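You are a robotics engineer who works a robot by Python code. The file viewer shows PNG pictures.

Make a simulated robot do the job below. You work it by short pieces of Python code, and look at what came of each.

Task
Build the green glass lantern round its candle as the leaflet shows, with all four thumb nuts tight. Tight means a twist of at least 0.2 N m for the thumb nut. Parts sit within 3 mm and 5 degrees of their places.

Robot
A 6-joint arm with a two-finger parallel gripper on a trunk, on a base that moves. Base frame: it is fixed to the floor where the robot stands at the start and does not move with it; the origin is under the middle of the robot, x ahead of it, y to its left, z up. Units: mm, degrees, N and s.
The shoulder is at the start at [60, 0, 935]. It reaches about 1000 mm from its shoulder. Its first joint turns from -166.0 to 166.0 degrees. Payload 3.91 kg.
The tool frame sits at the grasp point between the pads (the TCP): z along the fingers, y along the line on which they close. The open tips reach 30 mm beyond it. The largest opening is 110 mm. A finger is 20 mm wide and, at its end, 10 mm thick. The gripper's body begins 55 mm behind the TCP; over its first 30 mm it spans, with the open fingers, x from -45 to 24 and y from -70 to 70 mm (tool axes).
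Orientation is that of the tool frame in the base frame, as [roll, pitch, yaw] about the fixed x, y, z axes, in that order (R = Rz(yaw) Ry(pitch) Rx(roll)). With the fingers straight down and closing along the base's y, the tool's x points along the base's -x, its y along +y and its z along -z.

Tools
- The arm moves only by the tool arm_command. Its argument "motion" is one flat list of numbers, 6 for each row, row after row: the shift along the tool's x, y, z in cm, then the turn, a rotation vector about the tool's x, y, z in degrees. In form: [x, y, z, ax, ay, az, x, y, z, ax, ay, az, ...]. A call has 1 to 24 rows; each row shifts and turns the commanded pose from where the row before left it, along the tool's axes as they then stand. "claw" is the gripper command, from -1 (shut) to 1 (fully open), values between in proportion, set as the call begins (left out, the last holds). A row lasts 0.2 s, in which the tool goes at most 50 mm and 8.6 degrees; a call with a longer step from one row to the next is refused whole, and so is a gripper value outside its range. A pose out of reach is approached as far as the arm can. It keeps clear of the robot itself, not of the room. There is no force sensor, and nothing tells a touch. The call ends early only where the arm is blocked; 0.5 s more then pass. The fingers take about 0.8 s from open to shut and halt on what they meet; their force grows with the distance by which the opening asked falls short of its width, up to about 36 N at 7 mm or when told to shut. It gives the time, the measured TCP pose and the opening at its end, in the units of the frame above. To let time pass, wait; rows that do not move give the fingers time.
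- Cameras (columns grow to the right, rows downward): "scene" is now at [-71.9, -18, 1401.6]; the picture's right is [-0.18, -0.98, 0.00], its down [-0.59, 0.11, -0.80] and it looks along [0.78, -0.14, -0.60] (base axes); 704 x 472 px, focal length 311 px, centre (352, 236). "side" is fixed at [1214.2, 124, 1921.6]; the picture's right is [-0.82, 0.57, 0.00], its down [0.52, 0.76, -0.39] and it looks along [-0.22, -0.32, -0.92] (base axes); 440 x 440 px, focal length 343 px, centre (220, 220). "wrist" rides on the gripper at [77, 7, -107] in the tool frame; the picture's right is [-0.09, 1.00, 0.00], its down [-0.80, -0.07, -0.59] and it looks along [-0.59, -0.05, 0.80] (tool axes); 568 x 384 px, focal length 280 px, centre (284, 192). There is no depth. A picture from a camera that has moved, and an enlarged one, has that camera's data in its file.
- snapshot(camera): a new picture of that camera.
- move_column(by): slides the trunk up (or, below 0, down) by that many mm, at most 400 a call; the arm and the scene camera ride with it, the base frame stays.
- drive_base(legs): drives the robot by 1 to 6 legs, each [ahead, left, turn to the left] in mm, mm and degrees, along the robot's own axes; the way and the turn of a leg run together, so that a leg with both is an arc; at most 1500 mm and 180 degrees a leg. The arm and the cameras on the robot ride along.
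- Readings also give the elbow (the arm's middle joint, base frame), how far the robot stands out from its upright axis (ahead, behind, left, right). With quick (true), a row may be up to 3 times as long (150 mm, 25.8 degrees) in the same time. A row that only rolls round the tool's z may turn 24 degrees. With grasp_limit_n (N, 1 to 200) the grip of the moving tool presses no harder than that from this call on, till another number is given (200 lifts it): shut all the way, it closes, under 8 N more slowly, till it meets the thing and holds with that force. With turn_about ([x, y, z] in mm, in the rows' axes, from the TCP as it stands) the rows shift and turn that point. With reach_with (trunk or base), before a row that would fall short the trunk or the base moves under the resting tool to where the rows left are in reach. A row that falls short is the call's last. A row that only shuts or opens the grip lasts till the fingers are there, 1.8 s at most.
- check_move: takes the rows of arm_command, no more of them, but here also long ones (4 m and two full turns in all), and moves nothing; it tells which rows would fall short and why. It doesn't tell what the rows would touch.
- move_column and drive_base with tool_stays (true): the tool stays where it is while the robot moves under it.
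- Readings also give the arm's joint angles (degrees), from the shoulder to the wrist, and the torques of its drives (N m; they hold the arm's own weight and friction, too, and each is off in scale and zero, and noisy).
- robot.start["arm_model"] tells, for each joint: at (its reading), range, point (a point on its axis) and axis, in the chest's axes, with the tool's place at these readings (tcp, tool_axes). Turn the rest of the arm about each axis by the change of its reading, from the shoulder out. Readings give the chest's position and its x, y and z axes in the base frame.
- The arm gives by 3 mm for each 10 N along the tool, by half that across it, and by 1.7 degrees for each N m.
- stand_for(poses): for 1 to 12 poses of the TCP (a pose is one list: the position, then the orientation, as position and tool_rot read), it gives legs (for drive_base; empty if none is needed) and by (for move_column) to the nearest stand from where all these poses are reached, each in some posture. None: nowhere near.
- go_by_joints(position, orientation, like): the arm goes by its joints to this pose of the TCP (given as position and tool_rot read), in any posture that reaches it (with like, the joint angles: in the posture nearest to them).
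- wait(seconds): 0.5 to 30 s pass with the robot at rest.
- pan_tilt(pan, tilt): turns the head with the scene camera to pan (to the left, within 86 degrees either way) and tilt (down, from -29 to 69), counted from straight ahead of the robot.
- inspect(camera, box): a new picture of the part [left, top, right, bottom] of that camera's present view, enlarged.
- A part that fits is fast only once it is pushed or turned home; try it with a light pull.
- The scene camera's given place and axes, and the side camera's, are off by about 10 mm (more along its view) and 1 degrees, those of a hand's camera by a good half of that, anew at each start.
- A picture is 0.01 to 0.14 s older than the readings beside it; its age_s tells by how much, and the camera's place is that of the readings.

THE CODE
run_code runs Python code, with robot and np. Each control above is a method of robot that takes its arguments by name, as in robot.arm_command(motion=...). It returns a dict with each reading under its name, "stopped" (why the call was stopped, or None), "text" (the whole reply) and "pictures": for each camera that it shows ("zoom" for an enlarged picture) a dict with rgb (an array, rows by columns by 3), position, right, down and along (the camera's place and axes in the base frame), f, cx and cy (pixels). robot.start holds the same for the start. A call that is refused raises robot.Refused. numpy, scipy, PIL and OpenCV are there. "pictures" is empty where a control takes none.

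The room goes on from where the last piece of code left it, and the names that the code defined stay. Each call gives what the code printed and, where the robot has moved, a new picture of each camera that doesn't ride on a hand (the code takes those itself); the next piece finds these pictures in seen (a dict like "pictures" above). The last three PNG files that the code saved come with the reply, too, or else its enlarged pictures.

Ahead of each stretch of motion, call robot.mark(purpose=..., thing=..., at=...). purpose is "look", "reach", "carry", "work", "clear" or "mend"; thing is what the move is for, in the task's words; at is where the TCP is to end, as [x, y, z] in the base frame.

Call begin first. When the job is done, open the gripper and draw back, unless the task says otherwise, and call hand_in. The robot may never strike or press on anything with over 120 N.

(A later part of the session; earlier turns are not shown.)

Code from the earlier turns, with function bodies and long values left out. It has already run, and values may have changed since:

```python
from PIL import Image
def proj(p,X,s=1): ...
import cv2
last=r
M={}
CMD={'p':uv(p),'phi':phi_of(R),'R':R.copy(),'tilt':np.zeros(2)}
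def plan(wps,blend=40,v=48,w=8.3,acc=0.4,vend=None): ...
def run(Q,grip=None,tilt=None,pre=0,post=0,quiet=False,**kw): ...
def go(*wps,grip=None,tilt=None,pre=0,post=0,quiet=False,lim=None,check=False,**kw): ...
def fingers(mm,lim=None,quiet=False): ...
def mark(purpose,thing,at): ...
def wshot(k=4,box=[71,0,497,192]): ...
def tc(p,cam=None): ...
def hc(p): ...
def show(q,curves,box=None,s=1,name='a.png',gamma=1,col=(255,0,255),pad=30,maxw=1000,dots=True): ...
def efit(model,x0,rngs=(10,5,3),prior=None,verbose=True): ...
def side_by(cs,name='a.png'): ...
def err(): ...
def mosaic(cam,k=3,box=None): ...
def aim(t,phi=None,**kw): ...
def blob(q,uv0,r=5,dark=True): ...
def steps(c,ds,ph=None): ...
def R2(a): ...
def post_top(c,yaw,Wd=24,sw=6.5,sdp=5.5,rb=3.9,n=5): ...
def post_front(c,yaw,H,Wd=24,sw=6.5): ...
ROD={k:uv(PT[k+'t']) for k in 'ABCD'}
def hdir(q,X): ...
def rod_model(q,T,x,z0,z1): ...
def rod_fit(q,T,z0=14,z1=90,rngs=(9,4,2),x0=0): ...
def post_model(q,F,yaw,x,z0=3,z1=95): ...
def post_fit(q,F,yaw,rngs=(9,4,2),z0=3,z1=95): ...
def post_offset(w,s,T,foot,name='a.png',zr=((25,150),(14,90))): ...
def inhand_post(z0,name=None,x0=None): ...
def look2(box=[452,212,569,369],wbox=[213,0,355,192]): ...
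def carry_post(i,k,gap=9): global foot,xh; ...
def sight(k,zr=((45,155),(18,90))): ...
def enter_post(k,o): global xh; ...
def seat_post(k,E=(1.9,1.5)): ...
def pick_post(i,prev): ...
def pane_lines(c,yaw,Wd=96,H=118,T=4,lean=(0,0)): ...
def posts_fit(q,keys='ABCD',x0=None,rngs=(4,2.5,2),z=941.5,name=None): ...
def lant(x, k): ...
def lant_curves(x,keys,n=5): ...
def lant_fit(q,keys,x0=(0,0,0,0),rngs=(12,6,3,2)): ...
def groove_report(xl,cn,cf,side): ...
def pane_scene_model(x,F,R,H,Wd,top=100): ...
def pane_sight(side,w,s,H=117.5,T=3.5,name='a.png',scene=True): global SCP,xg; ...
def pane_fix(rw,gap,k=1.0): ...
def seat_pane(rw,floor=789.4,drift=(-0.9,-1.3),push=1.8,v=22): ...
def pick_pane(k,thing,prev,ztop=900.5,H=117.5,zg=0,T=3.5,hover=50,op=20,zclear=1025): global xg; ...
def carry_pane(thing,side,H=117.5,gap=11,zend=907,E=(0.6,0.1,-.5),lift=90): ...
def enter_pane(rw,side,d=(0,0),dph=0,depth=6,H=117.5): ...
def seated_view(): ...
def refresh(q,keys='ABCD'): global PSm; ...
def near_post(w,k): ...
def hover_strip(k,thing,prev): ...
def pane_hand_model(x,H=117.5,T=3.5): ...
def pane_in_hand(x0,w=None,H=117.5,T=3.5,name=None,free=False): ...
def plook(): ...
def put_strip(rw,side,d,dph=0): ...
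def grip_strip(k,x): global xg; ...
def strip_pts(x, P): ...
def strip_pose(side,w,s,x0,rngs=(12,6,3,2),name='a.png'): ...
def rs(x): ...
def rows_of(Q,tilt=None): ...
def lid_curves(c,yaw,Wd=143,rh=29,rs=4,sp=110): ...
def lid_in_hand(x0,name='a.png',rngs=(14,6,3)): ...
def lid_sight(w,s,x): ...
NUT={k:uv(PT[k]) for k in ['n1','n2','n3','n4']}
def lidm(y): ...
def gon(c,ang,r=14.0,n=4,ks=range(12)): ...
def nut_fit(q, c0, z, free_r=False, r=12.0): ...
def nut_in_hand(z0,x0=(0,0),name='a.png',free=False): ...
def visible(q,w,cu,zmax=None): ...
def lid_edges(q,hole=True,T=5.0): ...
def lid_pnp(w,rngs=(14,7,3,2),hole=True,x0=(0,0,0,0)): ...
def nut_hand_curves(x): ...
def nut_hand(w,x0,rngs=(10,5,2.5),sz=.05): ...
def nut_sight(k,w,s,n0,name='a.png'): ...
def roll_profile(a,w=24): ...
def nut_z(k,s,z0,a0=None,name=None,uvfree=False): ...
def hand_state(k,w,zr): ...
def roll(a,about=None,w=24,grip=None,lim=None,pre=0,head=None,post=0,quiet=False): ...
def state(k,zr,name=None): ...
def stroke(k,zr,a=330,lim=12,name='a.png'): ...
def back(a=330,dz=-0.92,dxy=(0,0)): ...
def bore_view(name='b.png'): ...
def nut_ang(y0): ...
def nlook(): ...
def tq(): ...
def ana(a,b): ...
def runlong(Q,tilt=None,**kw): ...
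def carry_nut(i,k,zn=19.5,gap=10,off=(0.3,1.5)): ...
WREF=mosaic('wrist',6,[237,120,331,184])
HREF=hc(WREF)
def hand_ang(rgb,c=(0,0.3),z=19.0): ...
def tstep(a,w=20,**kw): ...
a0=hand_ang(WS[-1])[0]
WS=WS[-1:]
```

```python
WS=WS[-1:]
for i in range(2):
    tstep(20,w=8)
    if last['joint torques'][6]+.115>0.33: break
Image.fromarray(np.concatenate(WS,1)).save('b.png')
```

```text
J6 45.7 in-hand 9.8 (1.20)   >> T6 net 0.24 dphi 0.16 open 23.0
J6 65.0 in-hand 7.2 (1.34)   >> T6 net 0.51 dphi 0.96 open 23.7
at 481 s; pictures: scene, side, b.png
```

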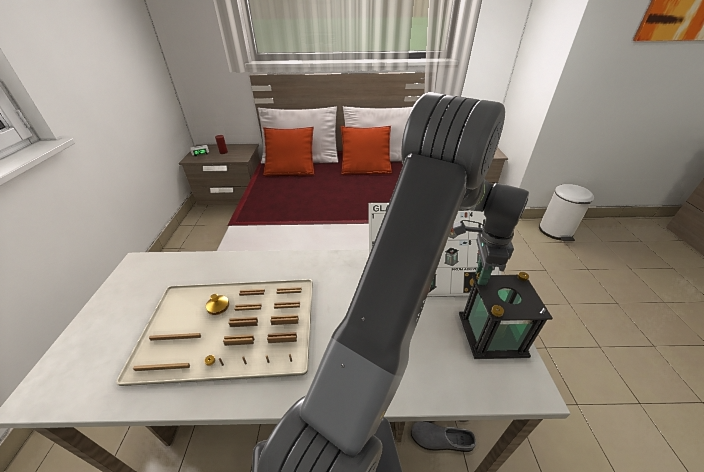

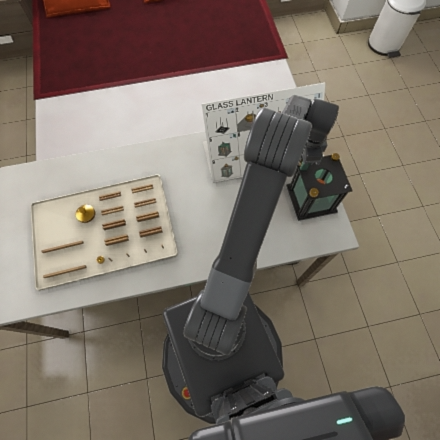

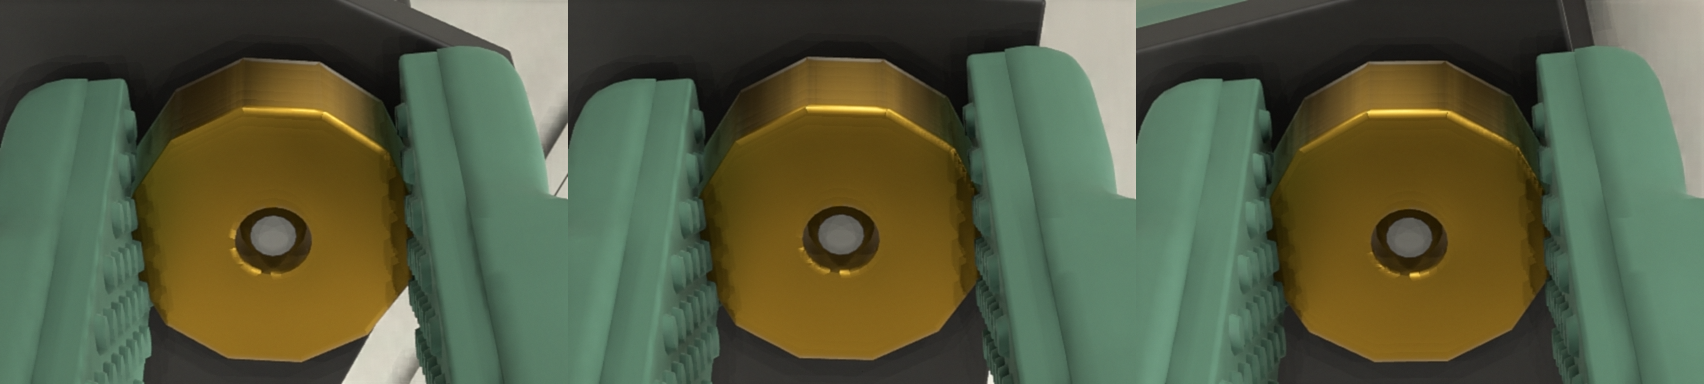

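```python
c=CMD['p'].copy()
mark('clear','thumb nut 3',(c[0],c[1],1030))
n=NUT['n4']
Q=plan([(c[0],c[1],1030,CMD['phi']+6),(800,c[1]+20,1030),(n[0]-1.5,n[1]-1.3,935,172),(n[0]-1.5,n[1]-1.3,866,182)],blend=[22,60,45],v=49.5,w=8.55)
print(len(Q))
if len(Q)>24:
    Q=plan([(c[0],c[1],1030,CMD['phi']+8),(800,c[1]+20,1030),(n[0]-1.5,n[1]-1.3,935,163),(n[0]-1.5,n[1]-1.3,866,174)],blend=[22,60,45],v=49.5,w=8.55); print(len(Q))
assert len(Q)<=24
fingers(35); tq()
mark('reach','thumb nut 4',(n[0],n[1],818.7))
run(Q,tilt=(0,0))
w=wshot(); q=tc(w); y=nut_fit(q,n[:2],798.3,True)
a=show(q,gon([*y[:2],798.3],y[2],y[3]),name='a.png',maxw=700,pad=330)
d4=mosaic('side',5,[190,70,370,230]); M['side_n3']=d4
c=M['side_n2']['rgb'][350:800,500:950]; d=d4['rgb'][350:800,500:950]
Image.fromarray(np.concatenate([d,ana(c,d)],1)).resize((1350,675),Image.LANCZOS).save('b.png')
```

```text
25
24
t 482.7 at [687.57  30.42 981.61] err [ 1.42  0.93 -2.79] dphi -0.23 tilt [0.26 0.39] open 35.6  
   J [44.8, 49.6, 0.0, 70.2, 0.0, 60.5, 66.0] T [0.01, -25.3, -0.31, -7.89, -0.77, -0.1, -0.14] trunk [-510.0, 30.0]
   >> T6 net -0.03 dphi -0.23 open 35.6
t 488.6 at [1408.06  158.95  865.94] err [ 1.65  0.54 -0.06] dphi -0.48 tilt [-0.15  0.23] open 35.6  
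   J [-44.7, 51.3, 0.0, 96.4, 0.1, 32.6, -28.8] T [0.26, -22.08, -0.24, -4.58, -0.43, -0.03, -0.08] trunk [-510.0, 30.0]
nut [1409.31  160.22   -0.74   12.17] bore [1409.53  159.61] score 0.58
at 489 s; pictures: scene, side, a.png, b.png
```

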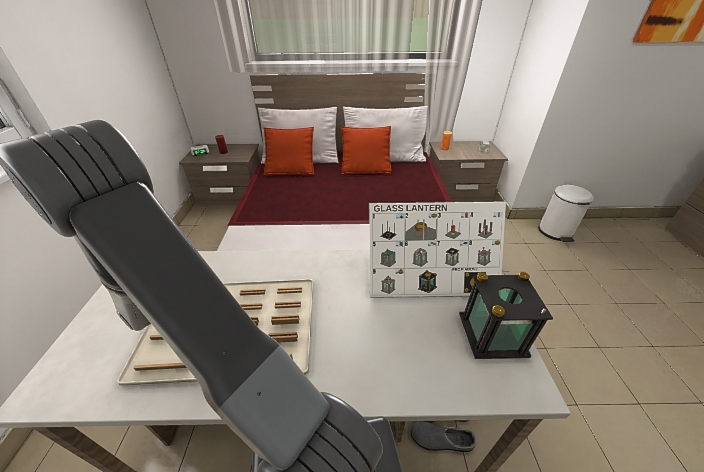

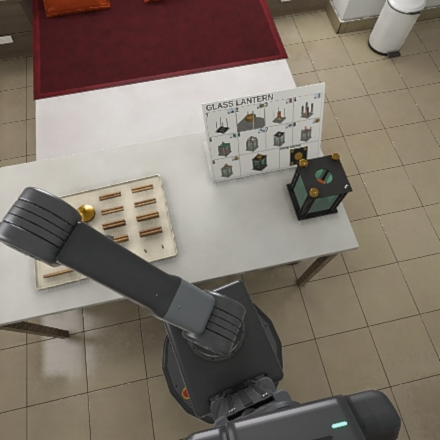

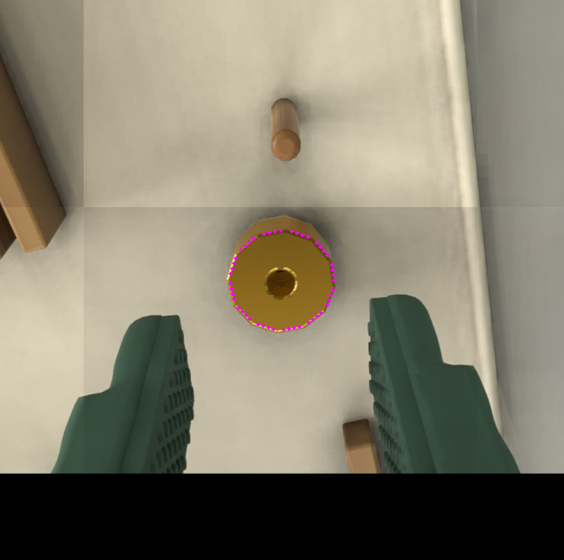

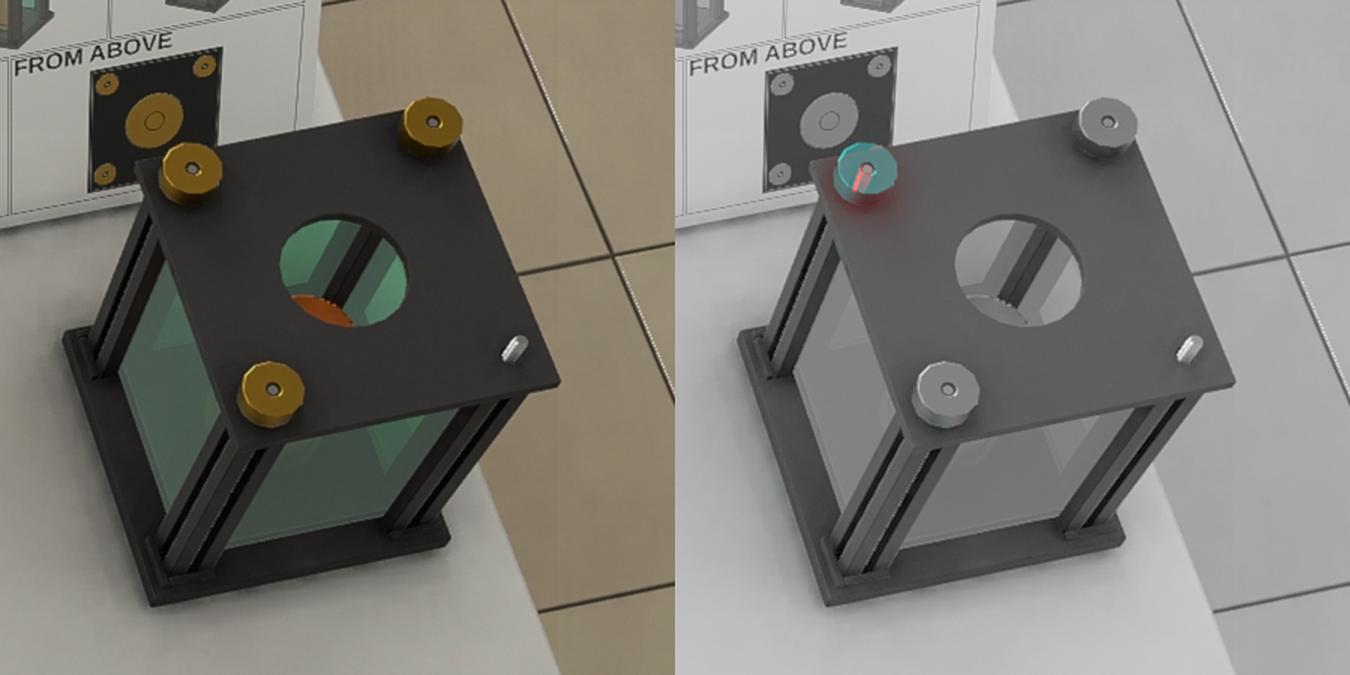

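```python
go((1407.4,159.3,818.5,179.5),v=22)
y=nut_in_hand(19.3,name='a.png')
```

```text
t 489.9 at [1410.68  160.57  815.95] err [ 3.28  1.27 -2.55] dphi -0.10 tilt [-0.18  0.05] open 35.6  
   J [-45.1, 57.9, 0.0, 95.3, -0.2, 27.0, -34.0] T [-0.23, -22.89, -0.17, -3.67, -0.41, -0.04, -0.11] trunk [-510.0, 30.0]
nut [ 0.07  0.08  0.18 12.15] bore [ 0.38 -0.16] score 0.43
at 490 s; pictures: scene, side, a.png
```

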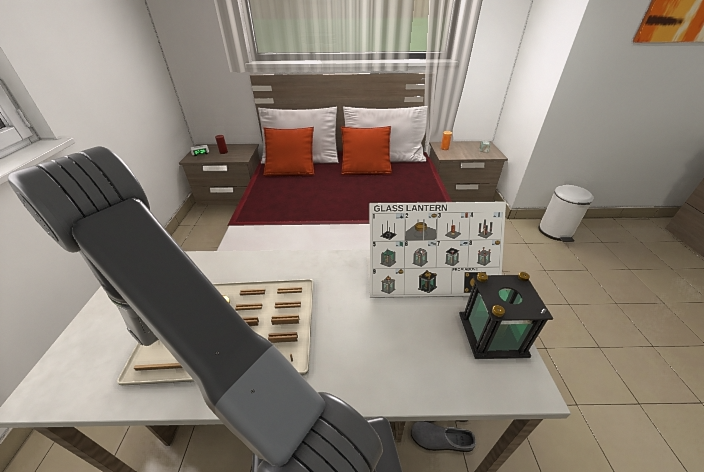

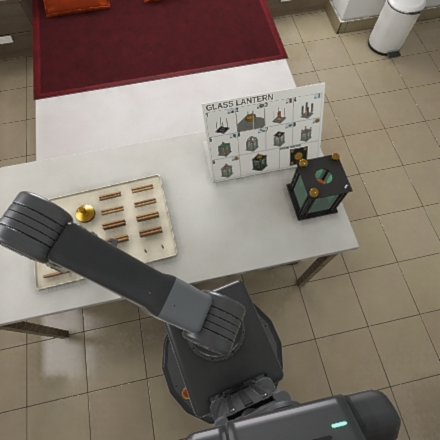

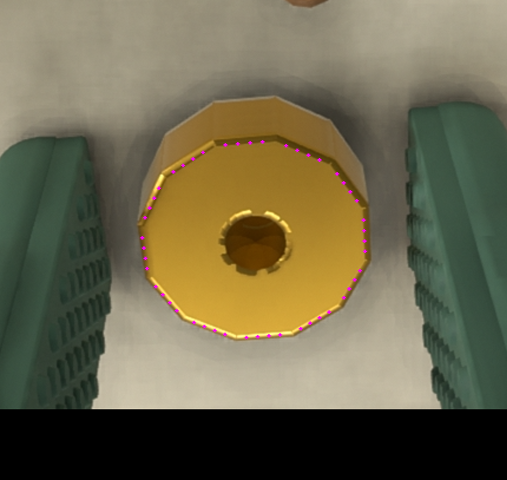

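```python
fingers(0,lim=12)
y=nut_in_hand(18.5,name=None)
assert 23.5<last['opening']<25.5
KK='D'
t=carry_nut(4,'D',zn=19,off=(0.3,0.9))
w,s=nlook()
tt,X,n0=nut_sight('D',w,s,[y[0],y[1],18.5,y[2]])
```

```text
t 491.4 at [1409.55  160.7   815.66] err [ 2.15  1.4  -2.84] dphi -0.11 tilt [-0.02  0.09] open 24.5  
   J [-45.0, 57.7, 0.0, 95.4, 0.4, 26.9, -34.7] T [0.47, -23.44, -0.07, -4.13, -0.37, 0.06, -0.12] trunk [-510.0, 30.0]
nut [ 0.49 -0.1   0.44 12.01] bore [ 0.69 -0.26] score 0.34
24
t 497.3 at [ 578.58  140.05 1001.74] err [ 2.47  1.35 -2.76] dphi -0.33 tilt [-0.02  0.13] open 24.5  
   J [59.7, 48.9, 0.0, 67.8, -0.3, 63.3, -164.4] T [0.32, -25.88, -0.38, -8.42, -0.9, -0.08, -0.08] trunk [-510.0, 30.0]
TCP [ 578.22  138.55 1001.1 ] TCP-rod [ 1.82 -1.05] real err [ 2.12 -0.15 -3.4 ] nut fit [ 0.52  0.31 18.5   0.55]
nut top - rod tip: wrist [ 1.21 -0.94 22.23] both [ 0.53 -1.02 23.28] [0.2, 0.2] in hand [ 1.16  0.53 17.45]
at 497 s; pictures: scene, side, a.png
```

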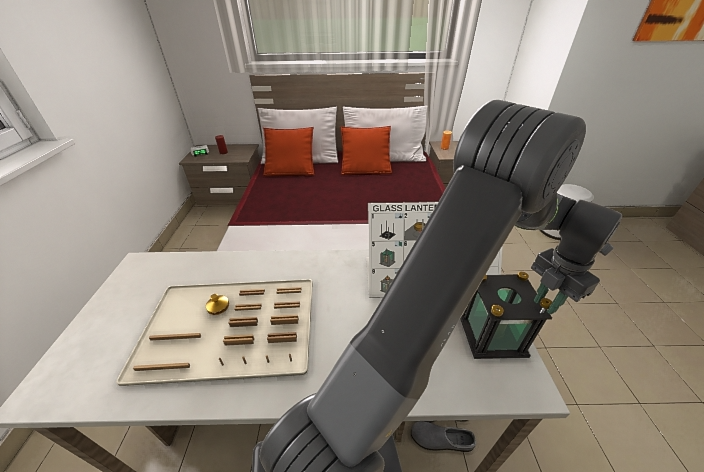

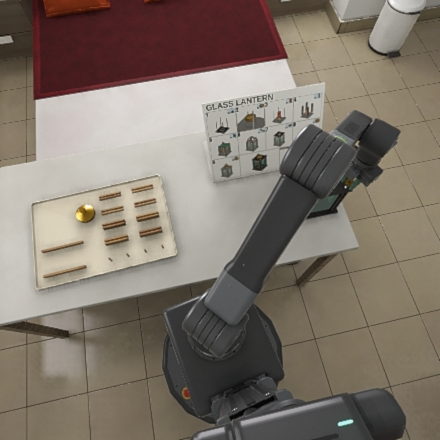

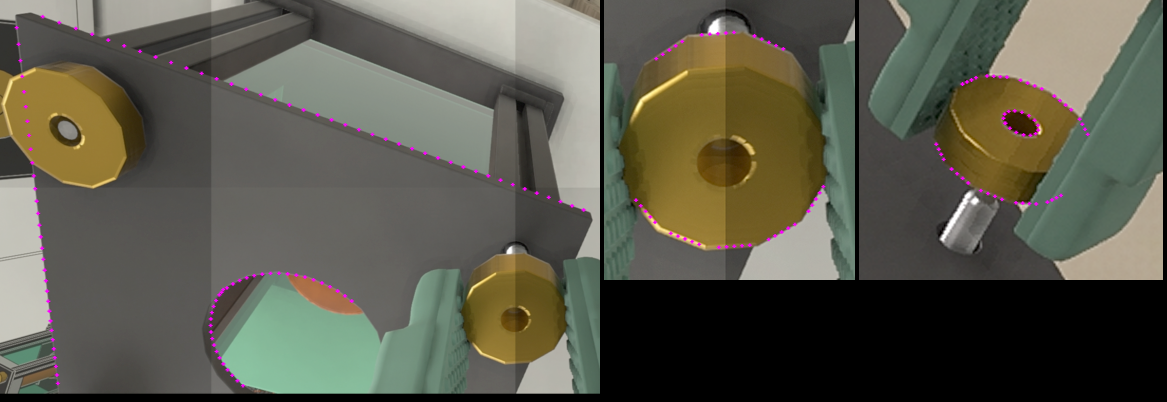

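```python
c=CMD['p'].copy()
run(steps(c,[(-.5,.5,-2.5),(-.8,.8,-5),(-.8,.8,-6.7),(-.8,.8,-6.7)]))
w,s=nlook()
tt,X,n0=nut_sight('D',w,s,[0.8,0.3,18,0.5])
```

```text
t 498.3 at [576.04 141.64 995.57] err [ 0.73  2.14 -2.23] dphi -0.34 tilt [-0.02  0.2 ] open 24.5  
   J [59.8, 49.4, 0.0, 68.0, -0.3, 62.6, -164.6] T [-0.01, -25.86, -0.05, -8.19, -0.87, -0.12, -0.13] trunk [-510.0, 30.0]
TCP [576.9  139.26 994.51] TCP-rod [ 0.5  -0.35] real err [ 1.6  -0.25 -3.29] nut fit [ 0.87  0.22 18.   -0.16]
nut top - rod tip: wrist [-0.39 -0.45 16.14] both [-0.69 -0.29 16.36] [0.3, 0.3] in hand [ 1.07  0.49 17.78]
at 498 s; pictures: scene, side, a.png
```

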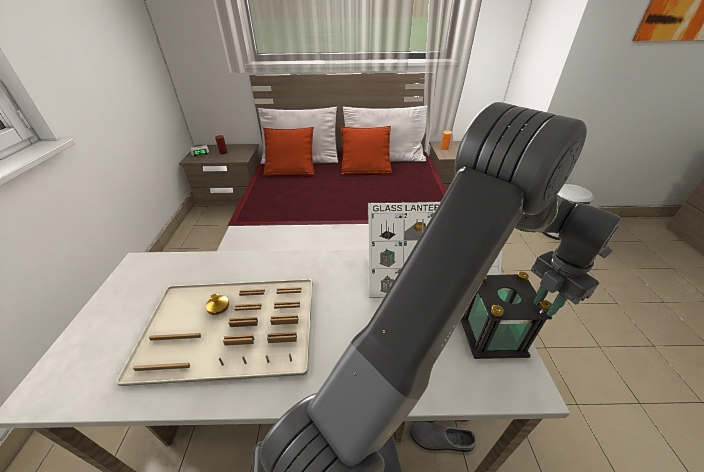

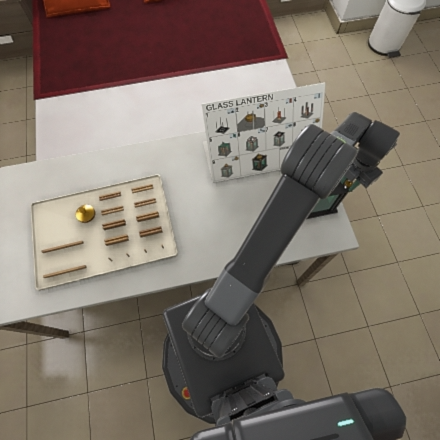

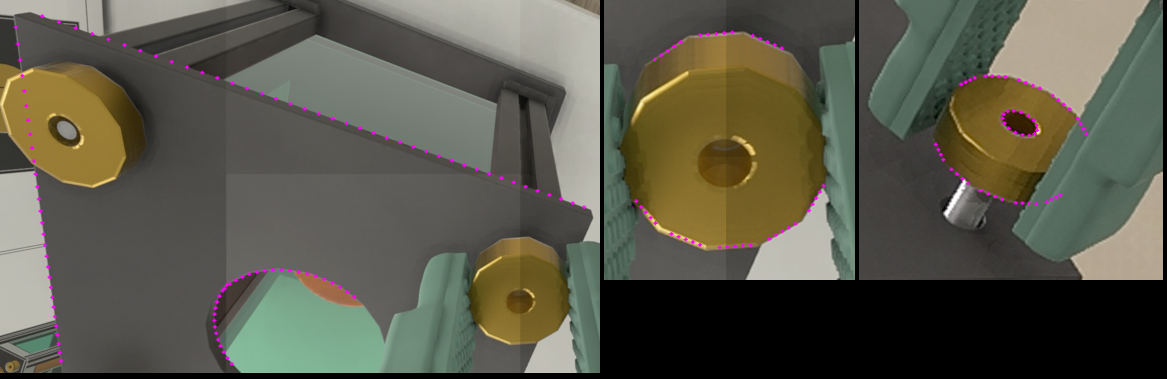

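```python
c=CMD['p'].copy()
run(steps(c,[(.3,.2,-1.5),(.3,.2,-4),(.3,.2,-7),(.3,.2,-10),(.3,.2,-12.6)]))
z=state('D',6,'a.png')
```

```text
t 499.5 at [577.3  140.09 985.26] err [1.69 0.39 0.06] dphi -0.33 tilt [-0.02  0.18] open 24.5  
   J [59.9, 50.2, 0.0, 68.4, -0.2, 61.3, -164.7] T [2.15, -22.48, -0.06, -7.51, -1.06, -0.32, -0.14] trunk [-510.0, 30.0]
  nut z 5.73 ang -7.0 side -0.09 | TCP-rod [ 1.06 -0.3  23.76] real err [ 1.86 -0.4  -1.08] | nut in hand [ 0.86  0.66 18.03] seen [ 1.61  0.02 16.83  1.51] | T6 -0.14 dphi -0.33
at 500 s; pictures: scene, side, a.png
```

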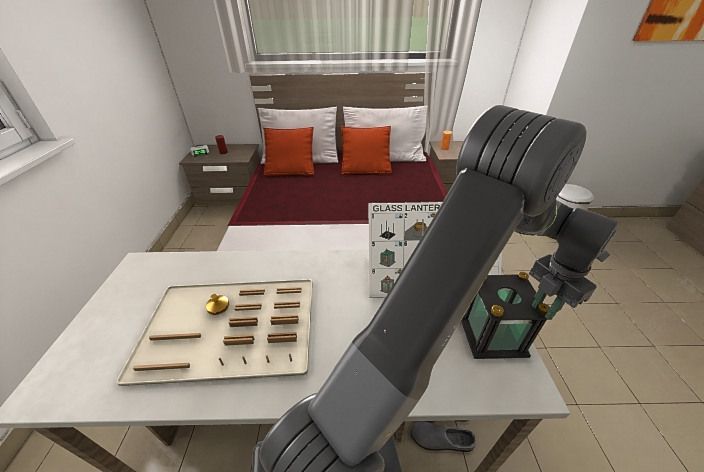

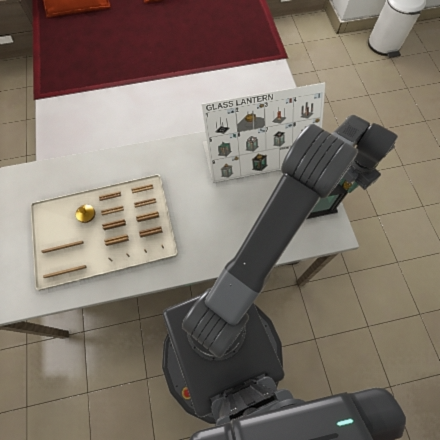

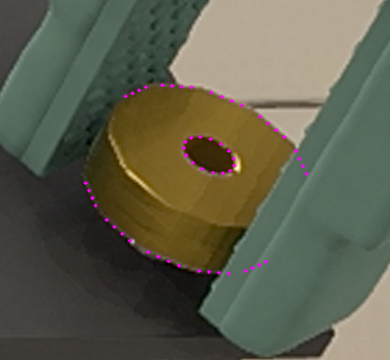

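```python
mark('work','thumb nut 4',CMD['p']-[0,0,1])
roll(330,about=(0.8,0),w=22,head=[0,0,-0.6])
z=state('D',4.9,'a.png'); print(CMD['p']-ROD['D'])
```

```text
t 503.3 at [577.37 140.9  983.51] err [ 2.03  0.89 -1.09] dphi -0.12 tilt [ 0.12 -0.  ] open 23.6  
   J [60.0, 50.4, 0.0, 68.3, 0.1, 61.3, 164.9] T [0.9, -25.82, 0.13, -7.43, -0.85, 0.03, -0.04] trunk [-510.0, 30.0]
  nut z 4.85 ang -12.1 side -0.32 | TCP-rod [ 0.19 -0.22 22.65] real err [ 1.26 -0.64 -1.59] | nut in hand [-0.05  0.31 17.8 ] seen [ 0.79  0.01 16.19  6.8 ] | T6 -0.04 dphi -0.12
[-1.07  0.42 24.24]
at 503 s; pictures: scene, side, a.png
```

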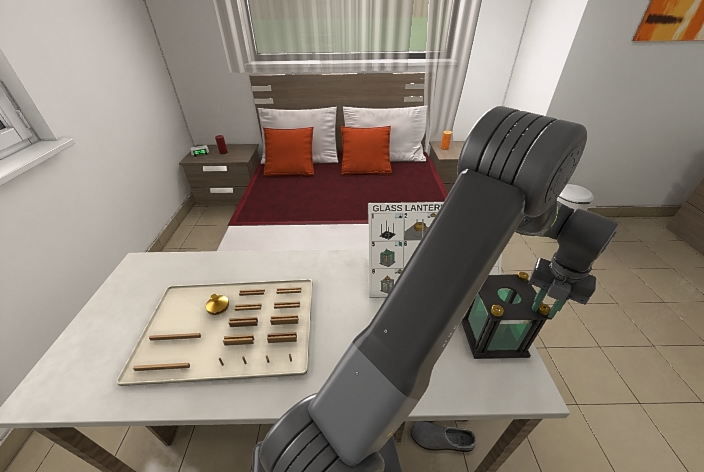

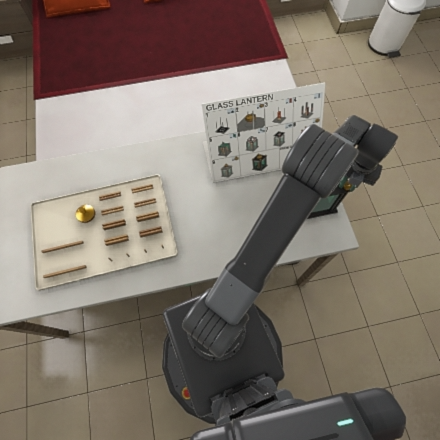

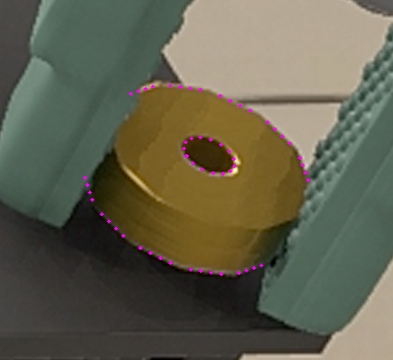

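```python
zr=z[0]
for i in range(3):
    back(330,dz=[1.0,-0.5,-0.5][i],dxy=(0,0))
    z=stroke('D',zr,name='a.png'); 
    if abs(zr-z[0]-0.92)>0.5: print('unexpected'); break
    zr=z[0]
```

```text
t 513.0 at [575.02 139.82 982.86] err [-0.32 -0.19 -2.74] dphi -0.05 tilt [-0.14  0.18] open 23.6  
   J [59.9, 50.4, 0.0, 68.4, -0.2, 61.0, 165.0] T [1.71, -26.43, -0.29, -6.12, -1.32, 1.24, -0.14] trunk [-510.0, 30.0]
  nut z 4.08 ang 1.4 side -0.20 | TCP-rod [-0.29 -1.08 22.44] real err [ 0.78 -1.5  -2.8 ] | nut in hand [-1.03  0.31 18.36] seen [-0.17 -0.01 16.64 -8.26] | T6 -0.14 dphi -0.05
t 522.6 at [576.59 140.64 983.1 ] err [ 1.25  0.62 -2.  ] dphi 0.18 tilt [-0.13  0.01] open 23.7  
   J [60.0, 50.4, 0.0, 68.5, -0.1, 60.8, 164.7] T [1.85, -25.92, -0.08, -7.26, -1.28, 0.39, -0.14] trunk [-510.0, 30.0]
  nut z 3.12 ang -10.6 side -0.28 | TCP-rod [ 0.1  -0.51 21.73] real err [ 1.17 -0.93 -3.01] | nut in hand [-0.39  0.33 18.61] seen [ 0.48  0.01 16.98  6.66] | T6 -0.14 dphi 0.18
t 532.4 at [576.52 139.15 980.97] err [ 1.18 -0.87 -3.63] dphi -0.31 tilt [0.12 0.07] open 23.8  
   J [59.9, 50.5, 0.0, 68.3, -0.1, 61.1, 165.2] T [1.44, -26.54, -0.06, -6.19, -1.26, 1.5, -0.12] trunk [-510.0, 30.0]
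  nut z 2.12 ang 2.0 side -0.19 | TCP-rod [-0.65 -1.38 21.04] real err [ 0.42 -1.8  -3.2 ] | nut in hand [-1.46  0.28 18.92] seen [-0.64 -0.02 17.27 -8.2 ] | T6 -0.12 dphi -0.31
at 532 s; pictures: scene, side, a.png
```

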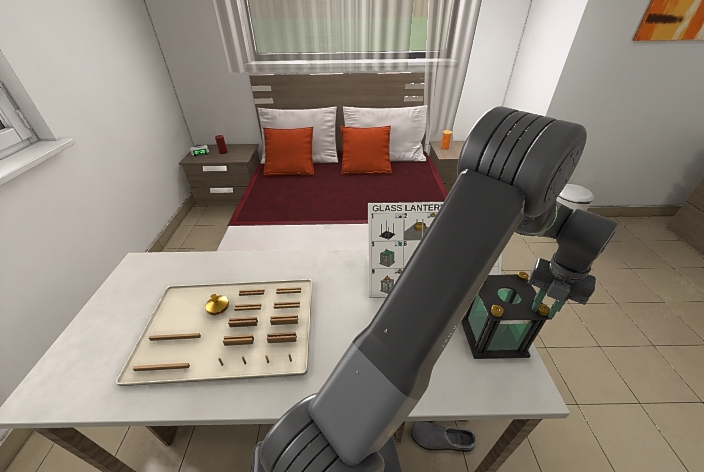

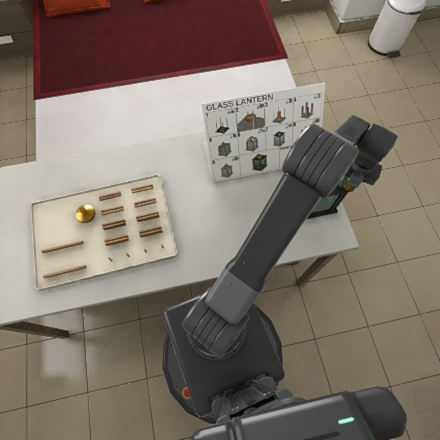

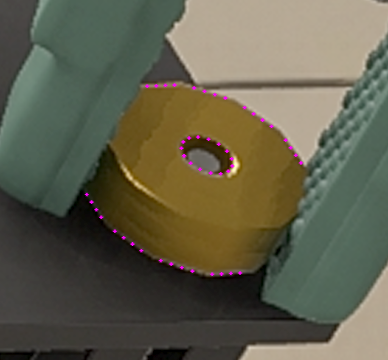

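```python
back(330,dz=0,dxy=(0,0.3))
WS=[mosaic('wrist',6,[237,120,331,184])['rgb']]
tstep(170,w=24,grip=0,lim=22,pre=5)
Image.fromarray(np.concatenate(WS,1)).save('b.png')
```

```text
J6 4.8 in-hand 8.7 (0.49)   >> T6 net -0.03 dphi 0.10 open 23.2
at 541 s; pictures: scene, side, b.png
```

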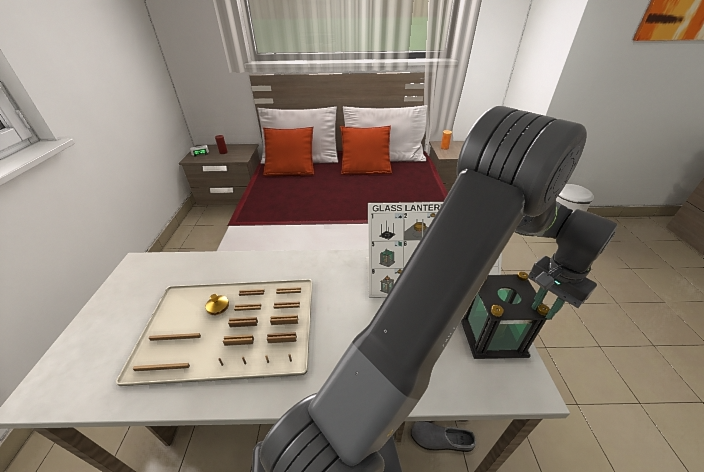

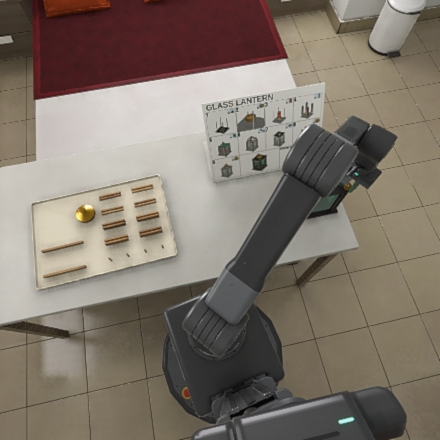

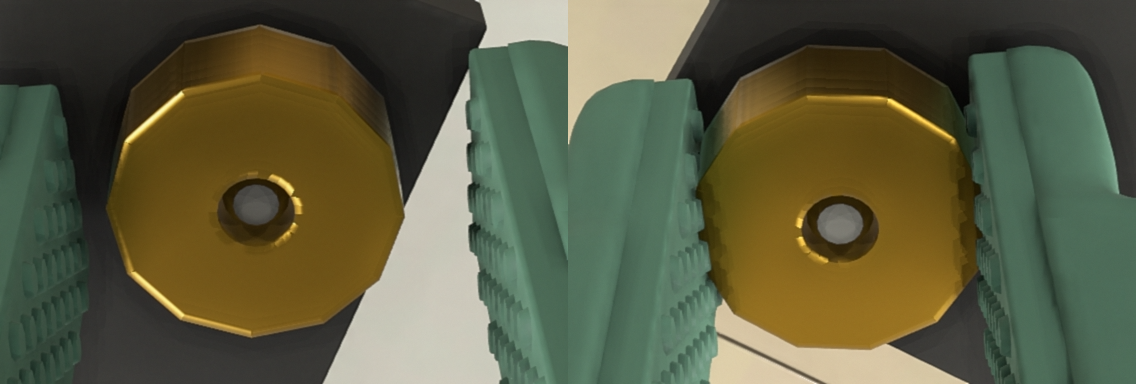

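```python
WS=WS[-1:]
tstep(22,w=10,grip=0,lim=200,pre=3)
for i in range(4):
    T=last['joint torques'][6]+.115
    if T>0.34: break
    tstep(float(np.clip((0.42-T)/0.0125,8,28)),w=10)
Image.fromarray(np.concatenate(WS[-3:],1)).save('b.png')
```

```text
J6 26.6 in-hand 8.2 (0.17)   >> T6 net 0.21 dphi 0.31 open 23.0
J6 43.7 in-hand 6.8 (0.24)   >> T6 net 0.40 dphi 0.52 open 23.4
at 543 s; pictures: scene, side, b.png
```

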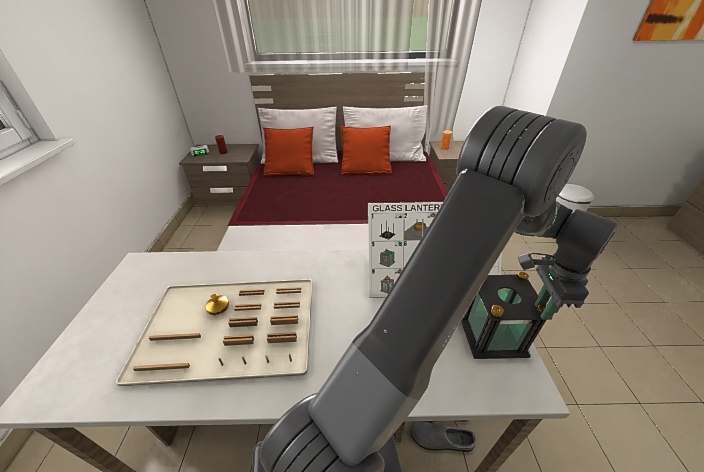

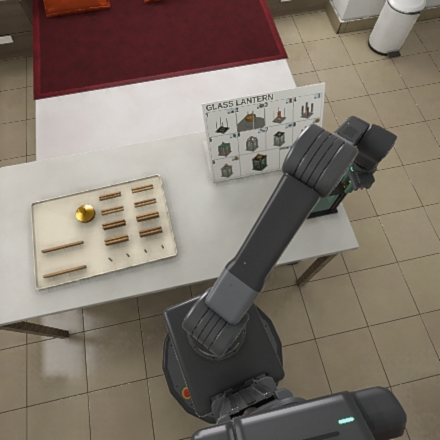

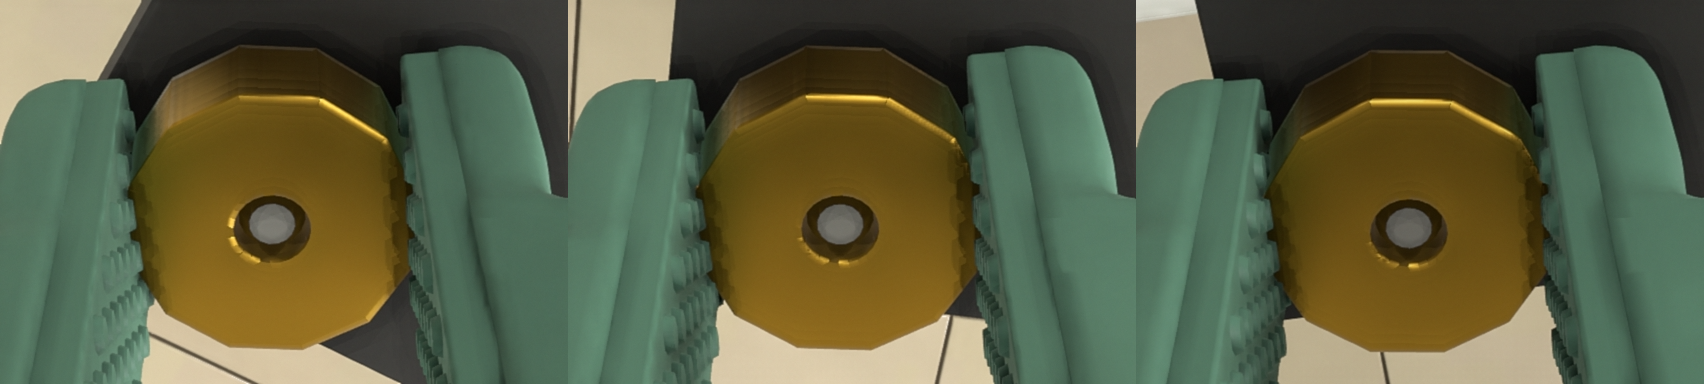

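```python
sc=mosaic('scene',6,[160,265,277,343]); sd=mosaic('side',6,[50,178,123,251])
M['cap_s'],M['cap_d']=sc,sd
qs,qd=tc(sc),tc(sd)
for q in (qs,qd): print(proj(q,[1445.5,-20.3,838]),proj(q,[1445.5,-20.3,783]),q['position'])
def cr(q,im,X,r):
    p=proj(q,X).astype(int); return cv2.resize(im[p[1]-r:p[1]+r,p[0]-r:p[0]+r],(720,720),interpolation=cv2.INTER_CUBIC)
Image.fromarray(np.concatenate([cr(qs,sc['rgb'],[1445.5,-20.3,808],100),cr(qd,sd['rgb'],[1445.5,-20.3,808],80)],1)).save('a.png')
a=M['leaf_s']['rgb']; 
Image.fromarray(np.concatenate([cv2.resize(a[388:528,60:225],None,fx=5,fy=5,interpolation=cv2.INTER_CUBIC),cv2.resize(a[388:528,275:400],None,fx=5,fy=5,interpolation=cv2.INTER_CUBIC)],1)).save('b.png')
```

```text
[320.58 189.  ] [351.12 259.12] [1027.06  602.24 1556.05]
[188.19 187.73] [222.47 225.64] [1077.7   562.74 1918.27]
at 543 s; pictures: a.png, b.png
```

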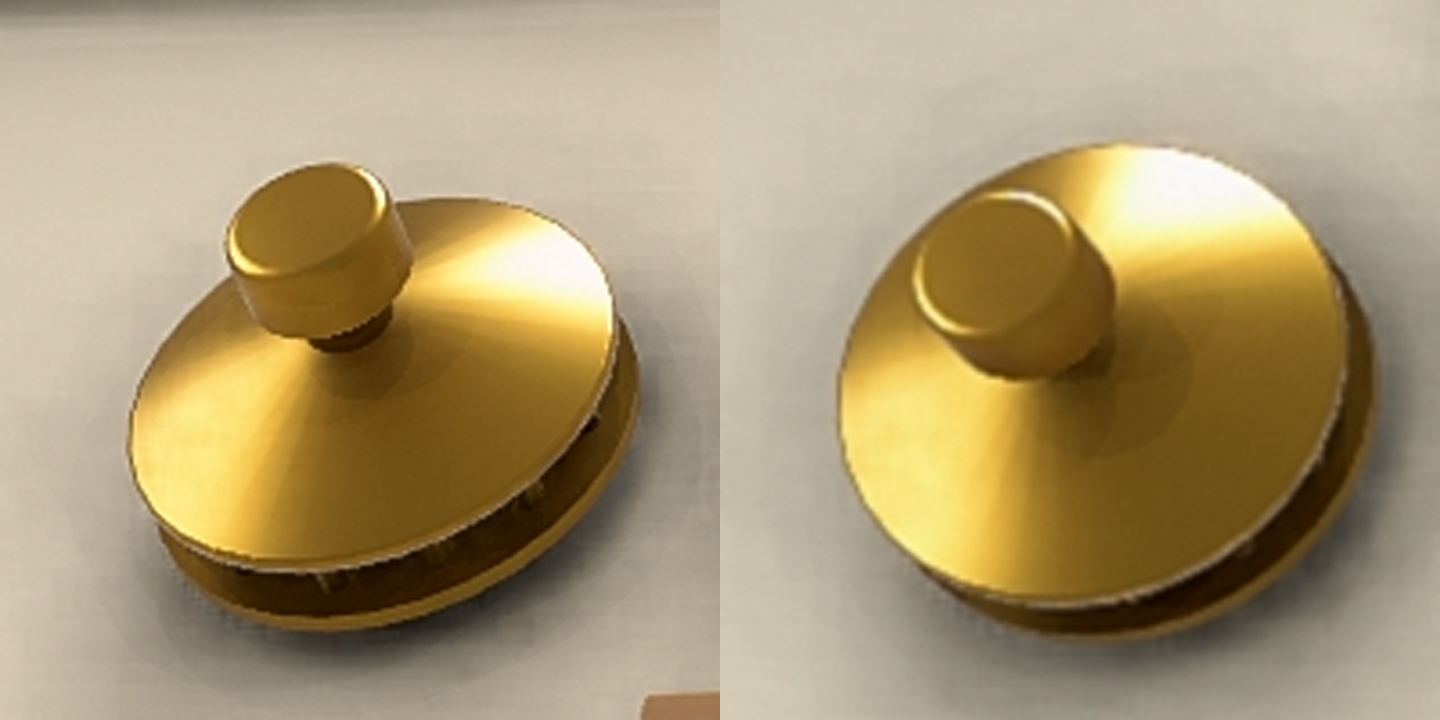

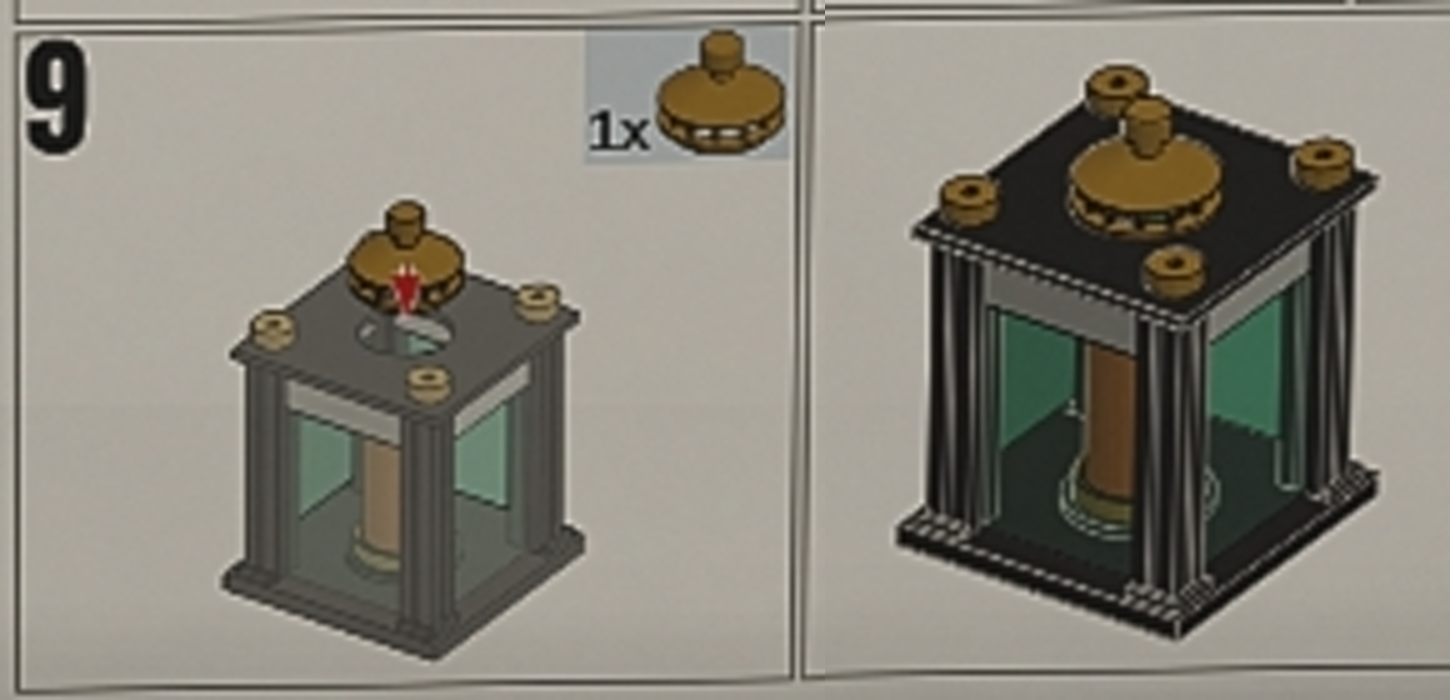

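```python
def arc(c,r,a0,a1,n=24):
    a=np.radians(np.linspace(a0,a1,n)); return np.c_[c[0]+r*np.cos(a),c[1]+r*np.sin(a),np.full(n,c[2])]
def cap_curves(q,x):
    # x: u,v,z knob top,r knob,z knob bottom,z rim,r rim,z flange bottom,r flange
    o=q['position']; a=np.degrees(np.arctan2(o[1]-x[1],o[0]-x[0]))
    return [arc([x[0],x[1],x[2]],x[3],a+100,a+260),arc([x[0],x[1],x[4]],x[3],a-70,a+70),
            arc([x[0],x[1],x[5]],x[6],a-150,a+150,60),arc([x[0],x[1],x[7]],x[8],a-65,a+65,30)]
x0=np.array([1445.5,-20.3,838,11.5,823,804,33,790,32.])
side_by([show(q,cap_curves(q,x0),name=None,maxw=700,pad=25) for q in (qs,qd)],'a.png')
```

```text
at 543 s; pictures: a.png
```

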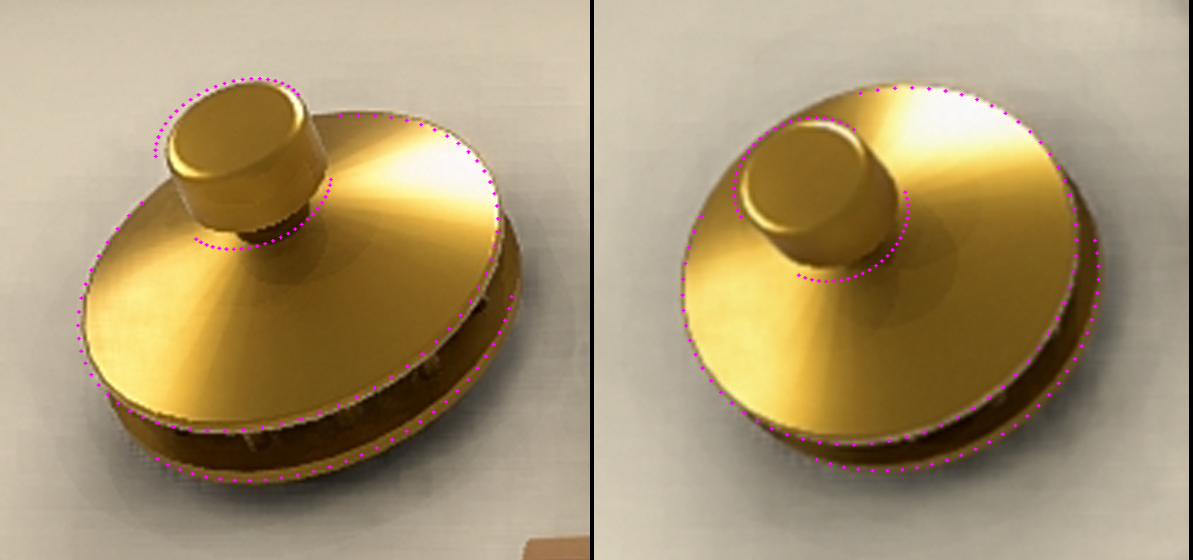

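```python
def cap_curves(q,x,du=(0,0)):
    o=q['position']; c=np.array(x[:2])+du; a=np.degrees(np.arctan2(o[1]-x[1],o[0]-x[0]))
    return [arc([*c,x[2]],x[3],a+100,a+260),arc([*c,x[4]],x[3],a-85,a+85),
            arc([*c,x[5]],x[6],a-150,a+150,60),arc([*c,x[7]],x[8],a-75,a+75,30)]
x0=np.array([1445.3,-20.3,838.5,10.5,826,804,33,790,33.,0,0])
x=efit(lambda x:[(qs,c) for c in cap_curves(qs,x,x[9:])]+[(qd,c) for c in cap_curves(qd,x)],x0,rngs=(3,2,2),prior=[9,9,9,9,9,.7,9,9,9,1,1])
side_by([show(qs,cap_curves(qs,x,x[9:]),name=None,maxw=700,pad=25),show(qd,cap_curves(qd,x),name=None,maxw=700,pad=25)],'a.png'); CAPX=x.copy()
```

```text
fit [1445.01  -20.25  838.84   10.66  826.65  803.9    33.02  794.29   32.91   -0.78    0.59] med res 0.15 sd [0.28 0.44 0.82 0.17 0.85 0.79 0.12 0.91 0.23 0.23 0.28]
at 543 s; pictures: a.png
```

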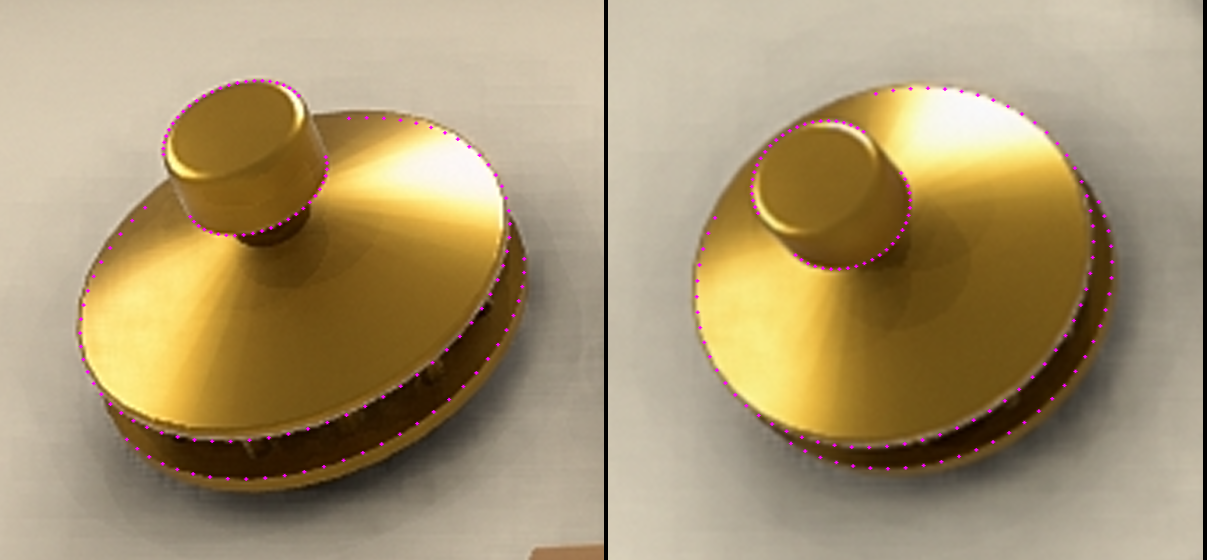

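```python
x=CAPX; c=x[:2]+x[9:]
th=np.radians(np.arange(20,230,.2)); 
rows=[]
for z in np.arange(806,789,-.15):
    P=np.c_[c[0]+29*np.cos(th),c[1]+29*np.sin(th),np.full(len(th),z)]; rows.append(proj(qs,P))
p=np.array(rows,np.float32)-.5
I=cv2.remap(sc['rgb'],p[...,0],p[...,1],cv2.INTER_CUBIC); I=(255*np.clip(I/140.,0,1)**.7).astype(np.uint8)
I=np.pad(I,((0,25),(0,0),(0,0)))
for a in range(20,230,10):
    xx=int((a-20)/.2); cv2.line(I,(xx,I.shape[0]-25),(xx,I.shape[0]-18),(255,255,255)); cv2.putText(I,str(a),(xx-10,I.shape[0]-4),0,.35,(255,255,255))
Image.fromarray(I).resize((1400,int(I.shape[0]*1400/I.shape[1]))).save('a.png')
a=M['leaf_s']['rgb']; b=M['leaf_d']['rgb']; b2=M['side_n3']['rgb']
def up(im,cx,cy,r): return cv2.resize(im[cy-r:cy+r,cx-r:cx+r],(450,450),interpolation=cv2.INTER_LANCZOS4)
Image.fromarray(np.concatenate([np.concatenate([up(a,204,407,16),up(a,339,422,22),up(a,141,442,18)],1),np.concatenate([up(b,292,441,16),up(b,406,433,22),up(b,240,478,18)],1)],0)).save('b.png')
```

```text
at 543 s; pictures: a.png, b.png
```

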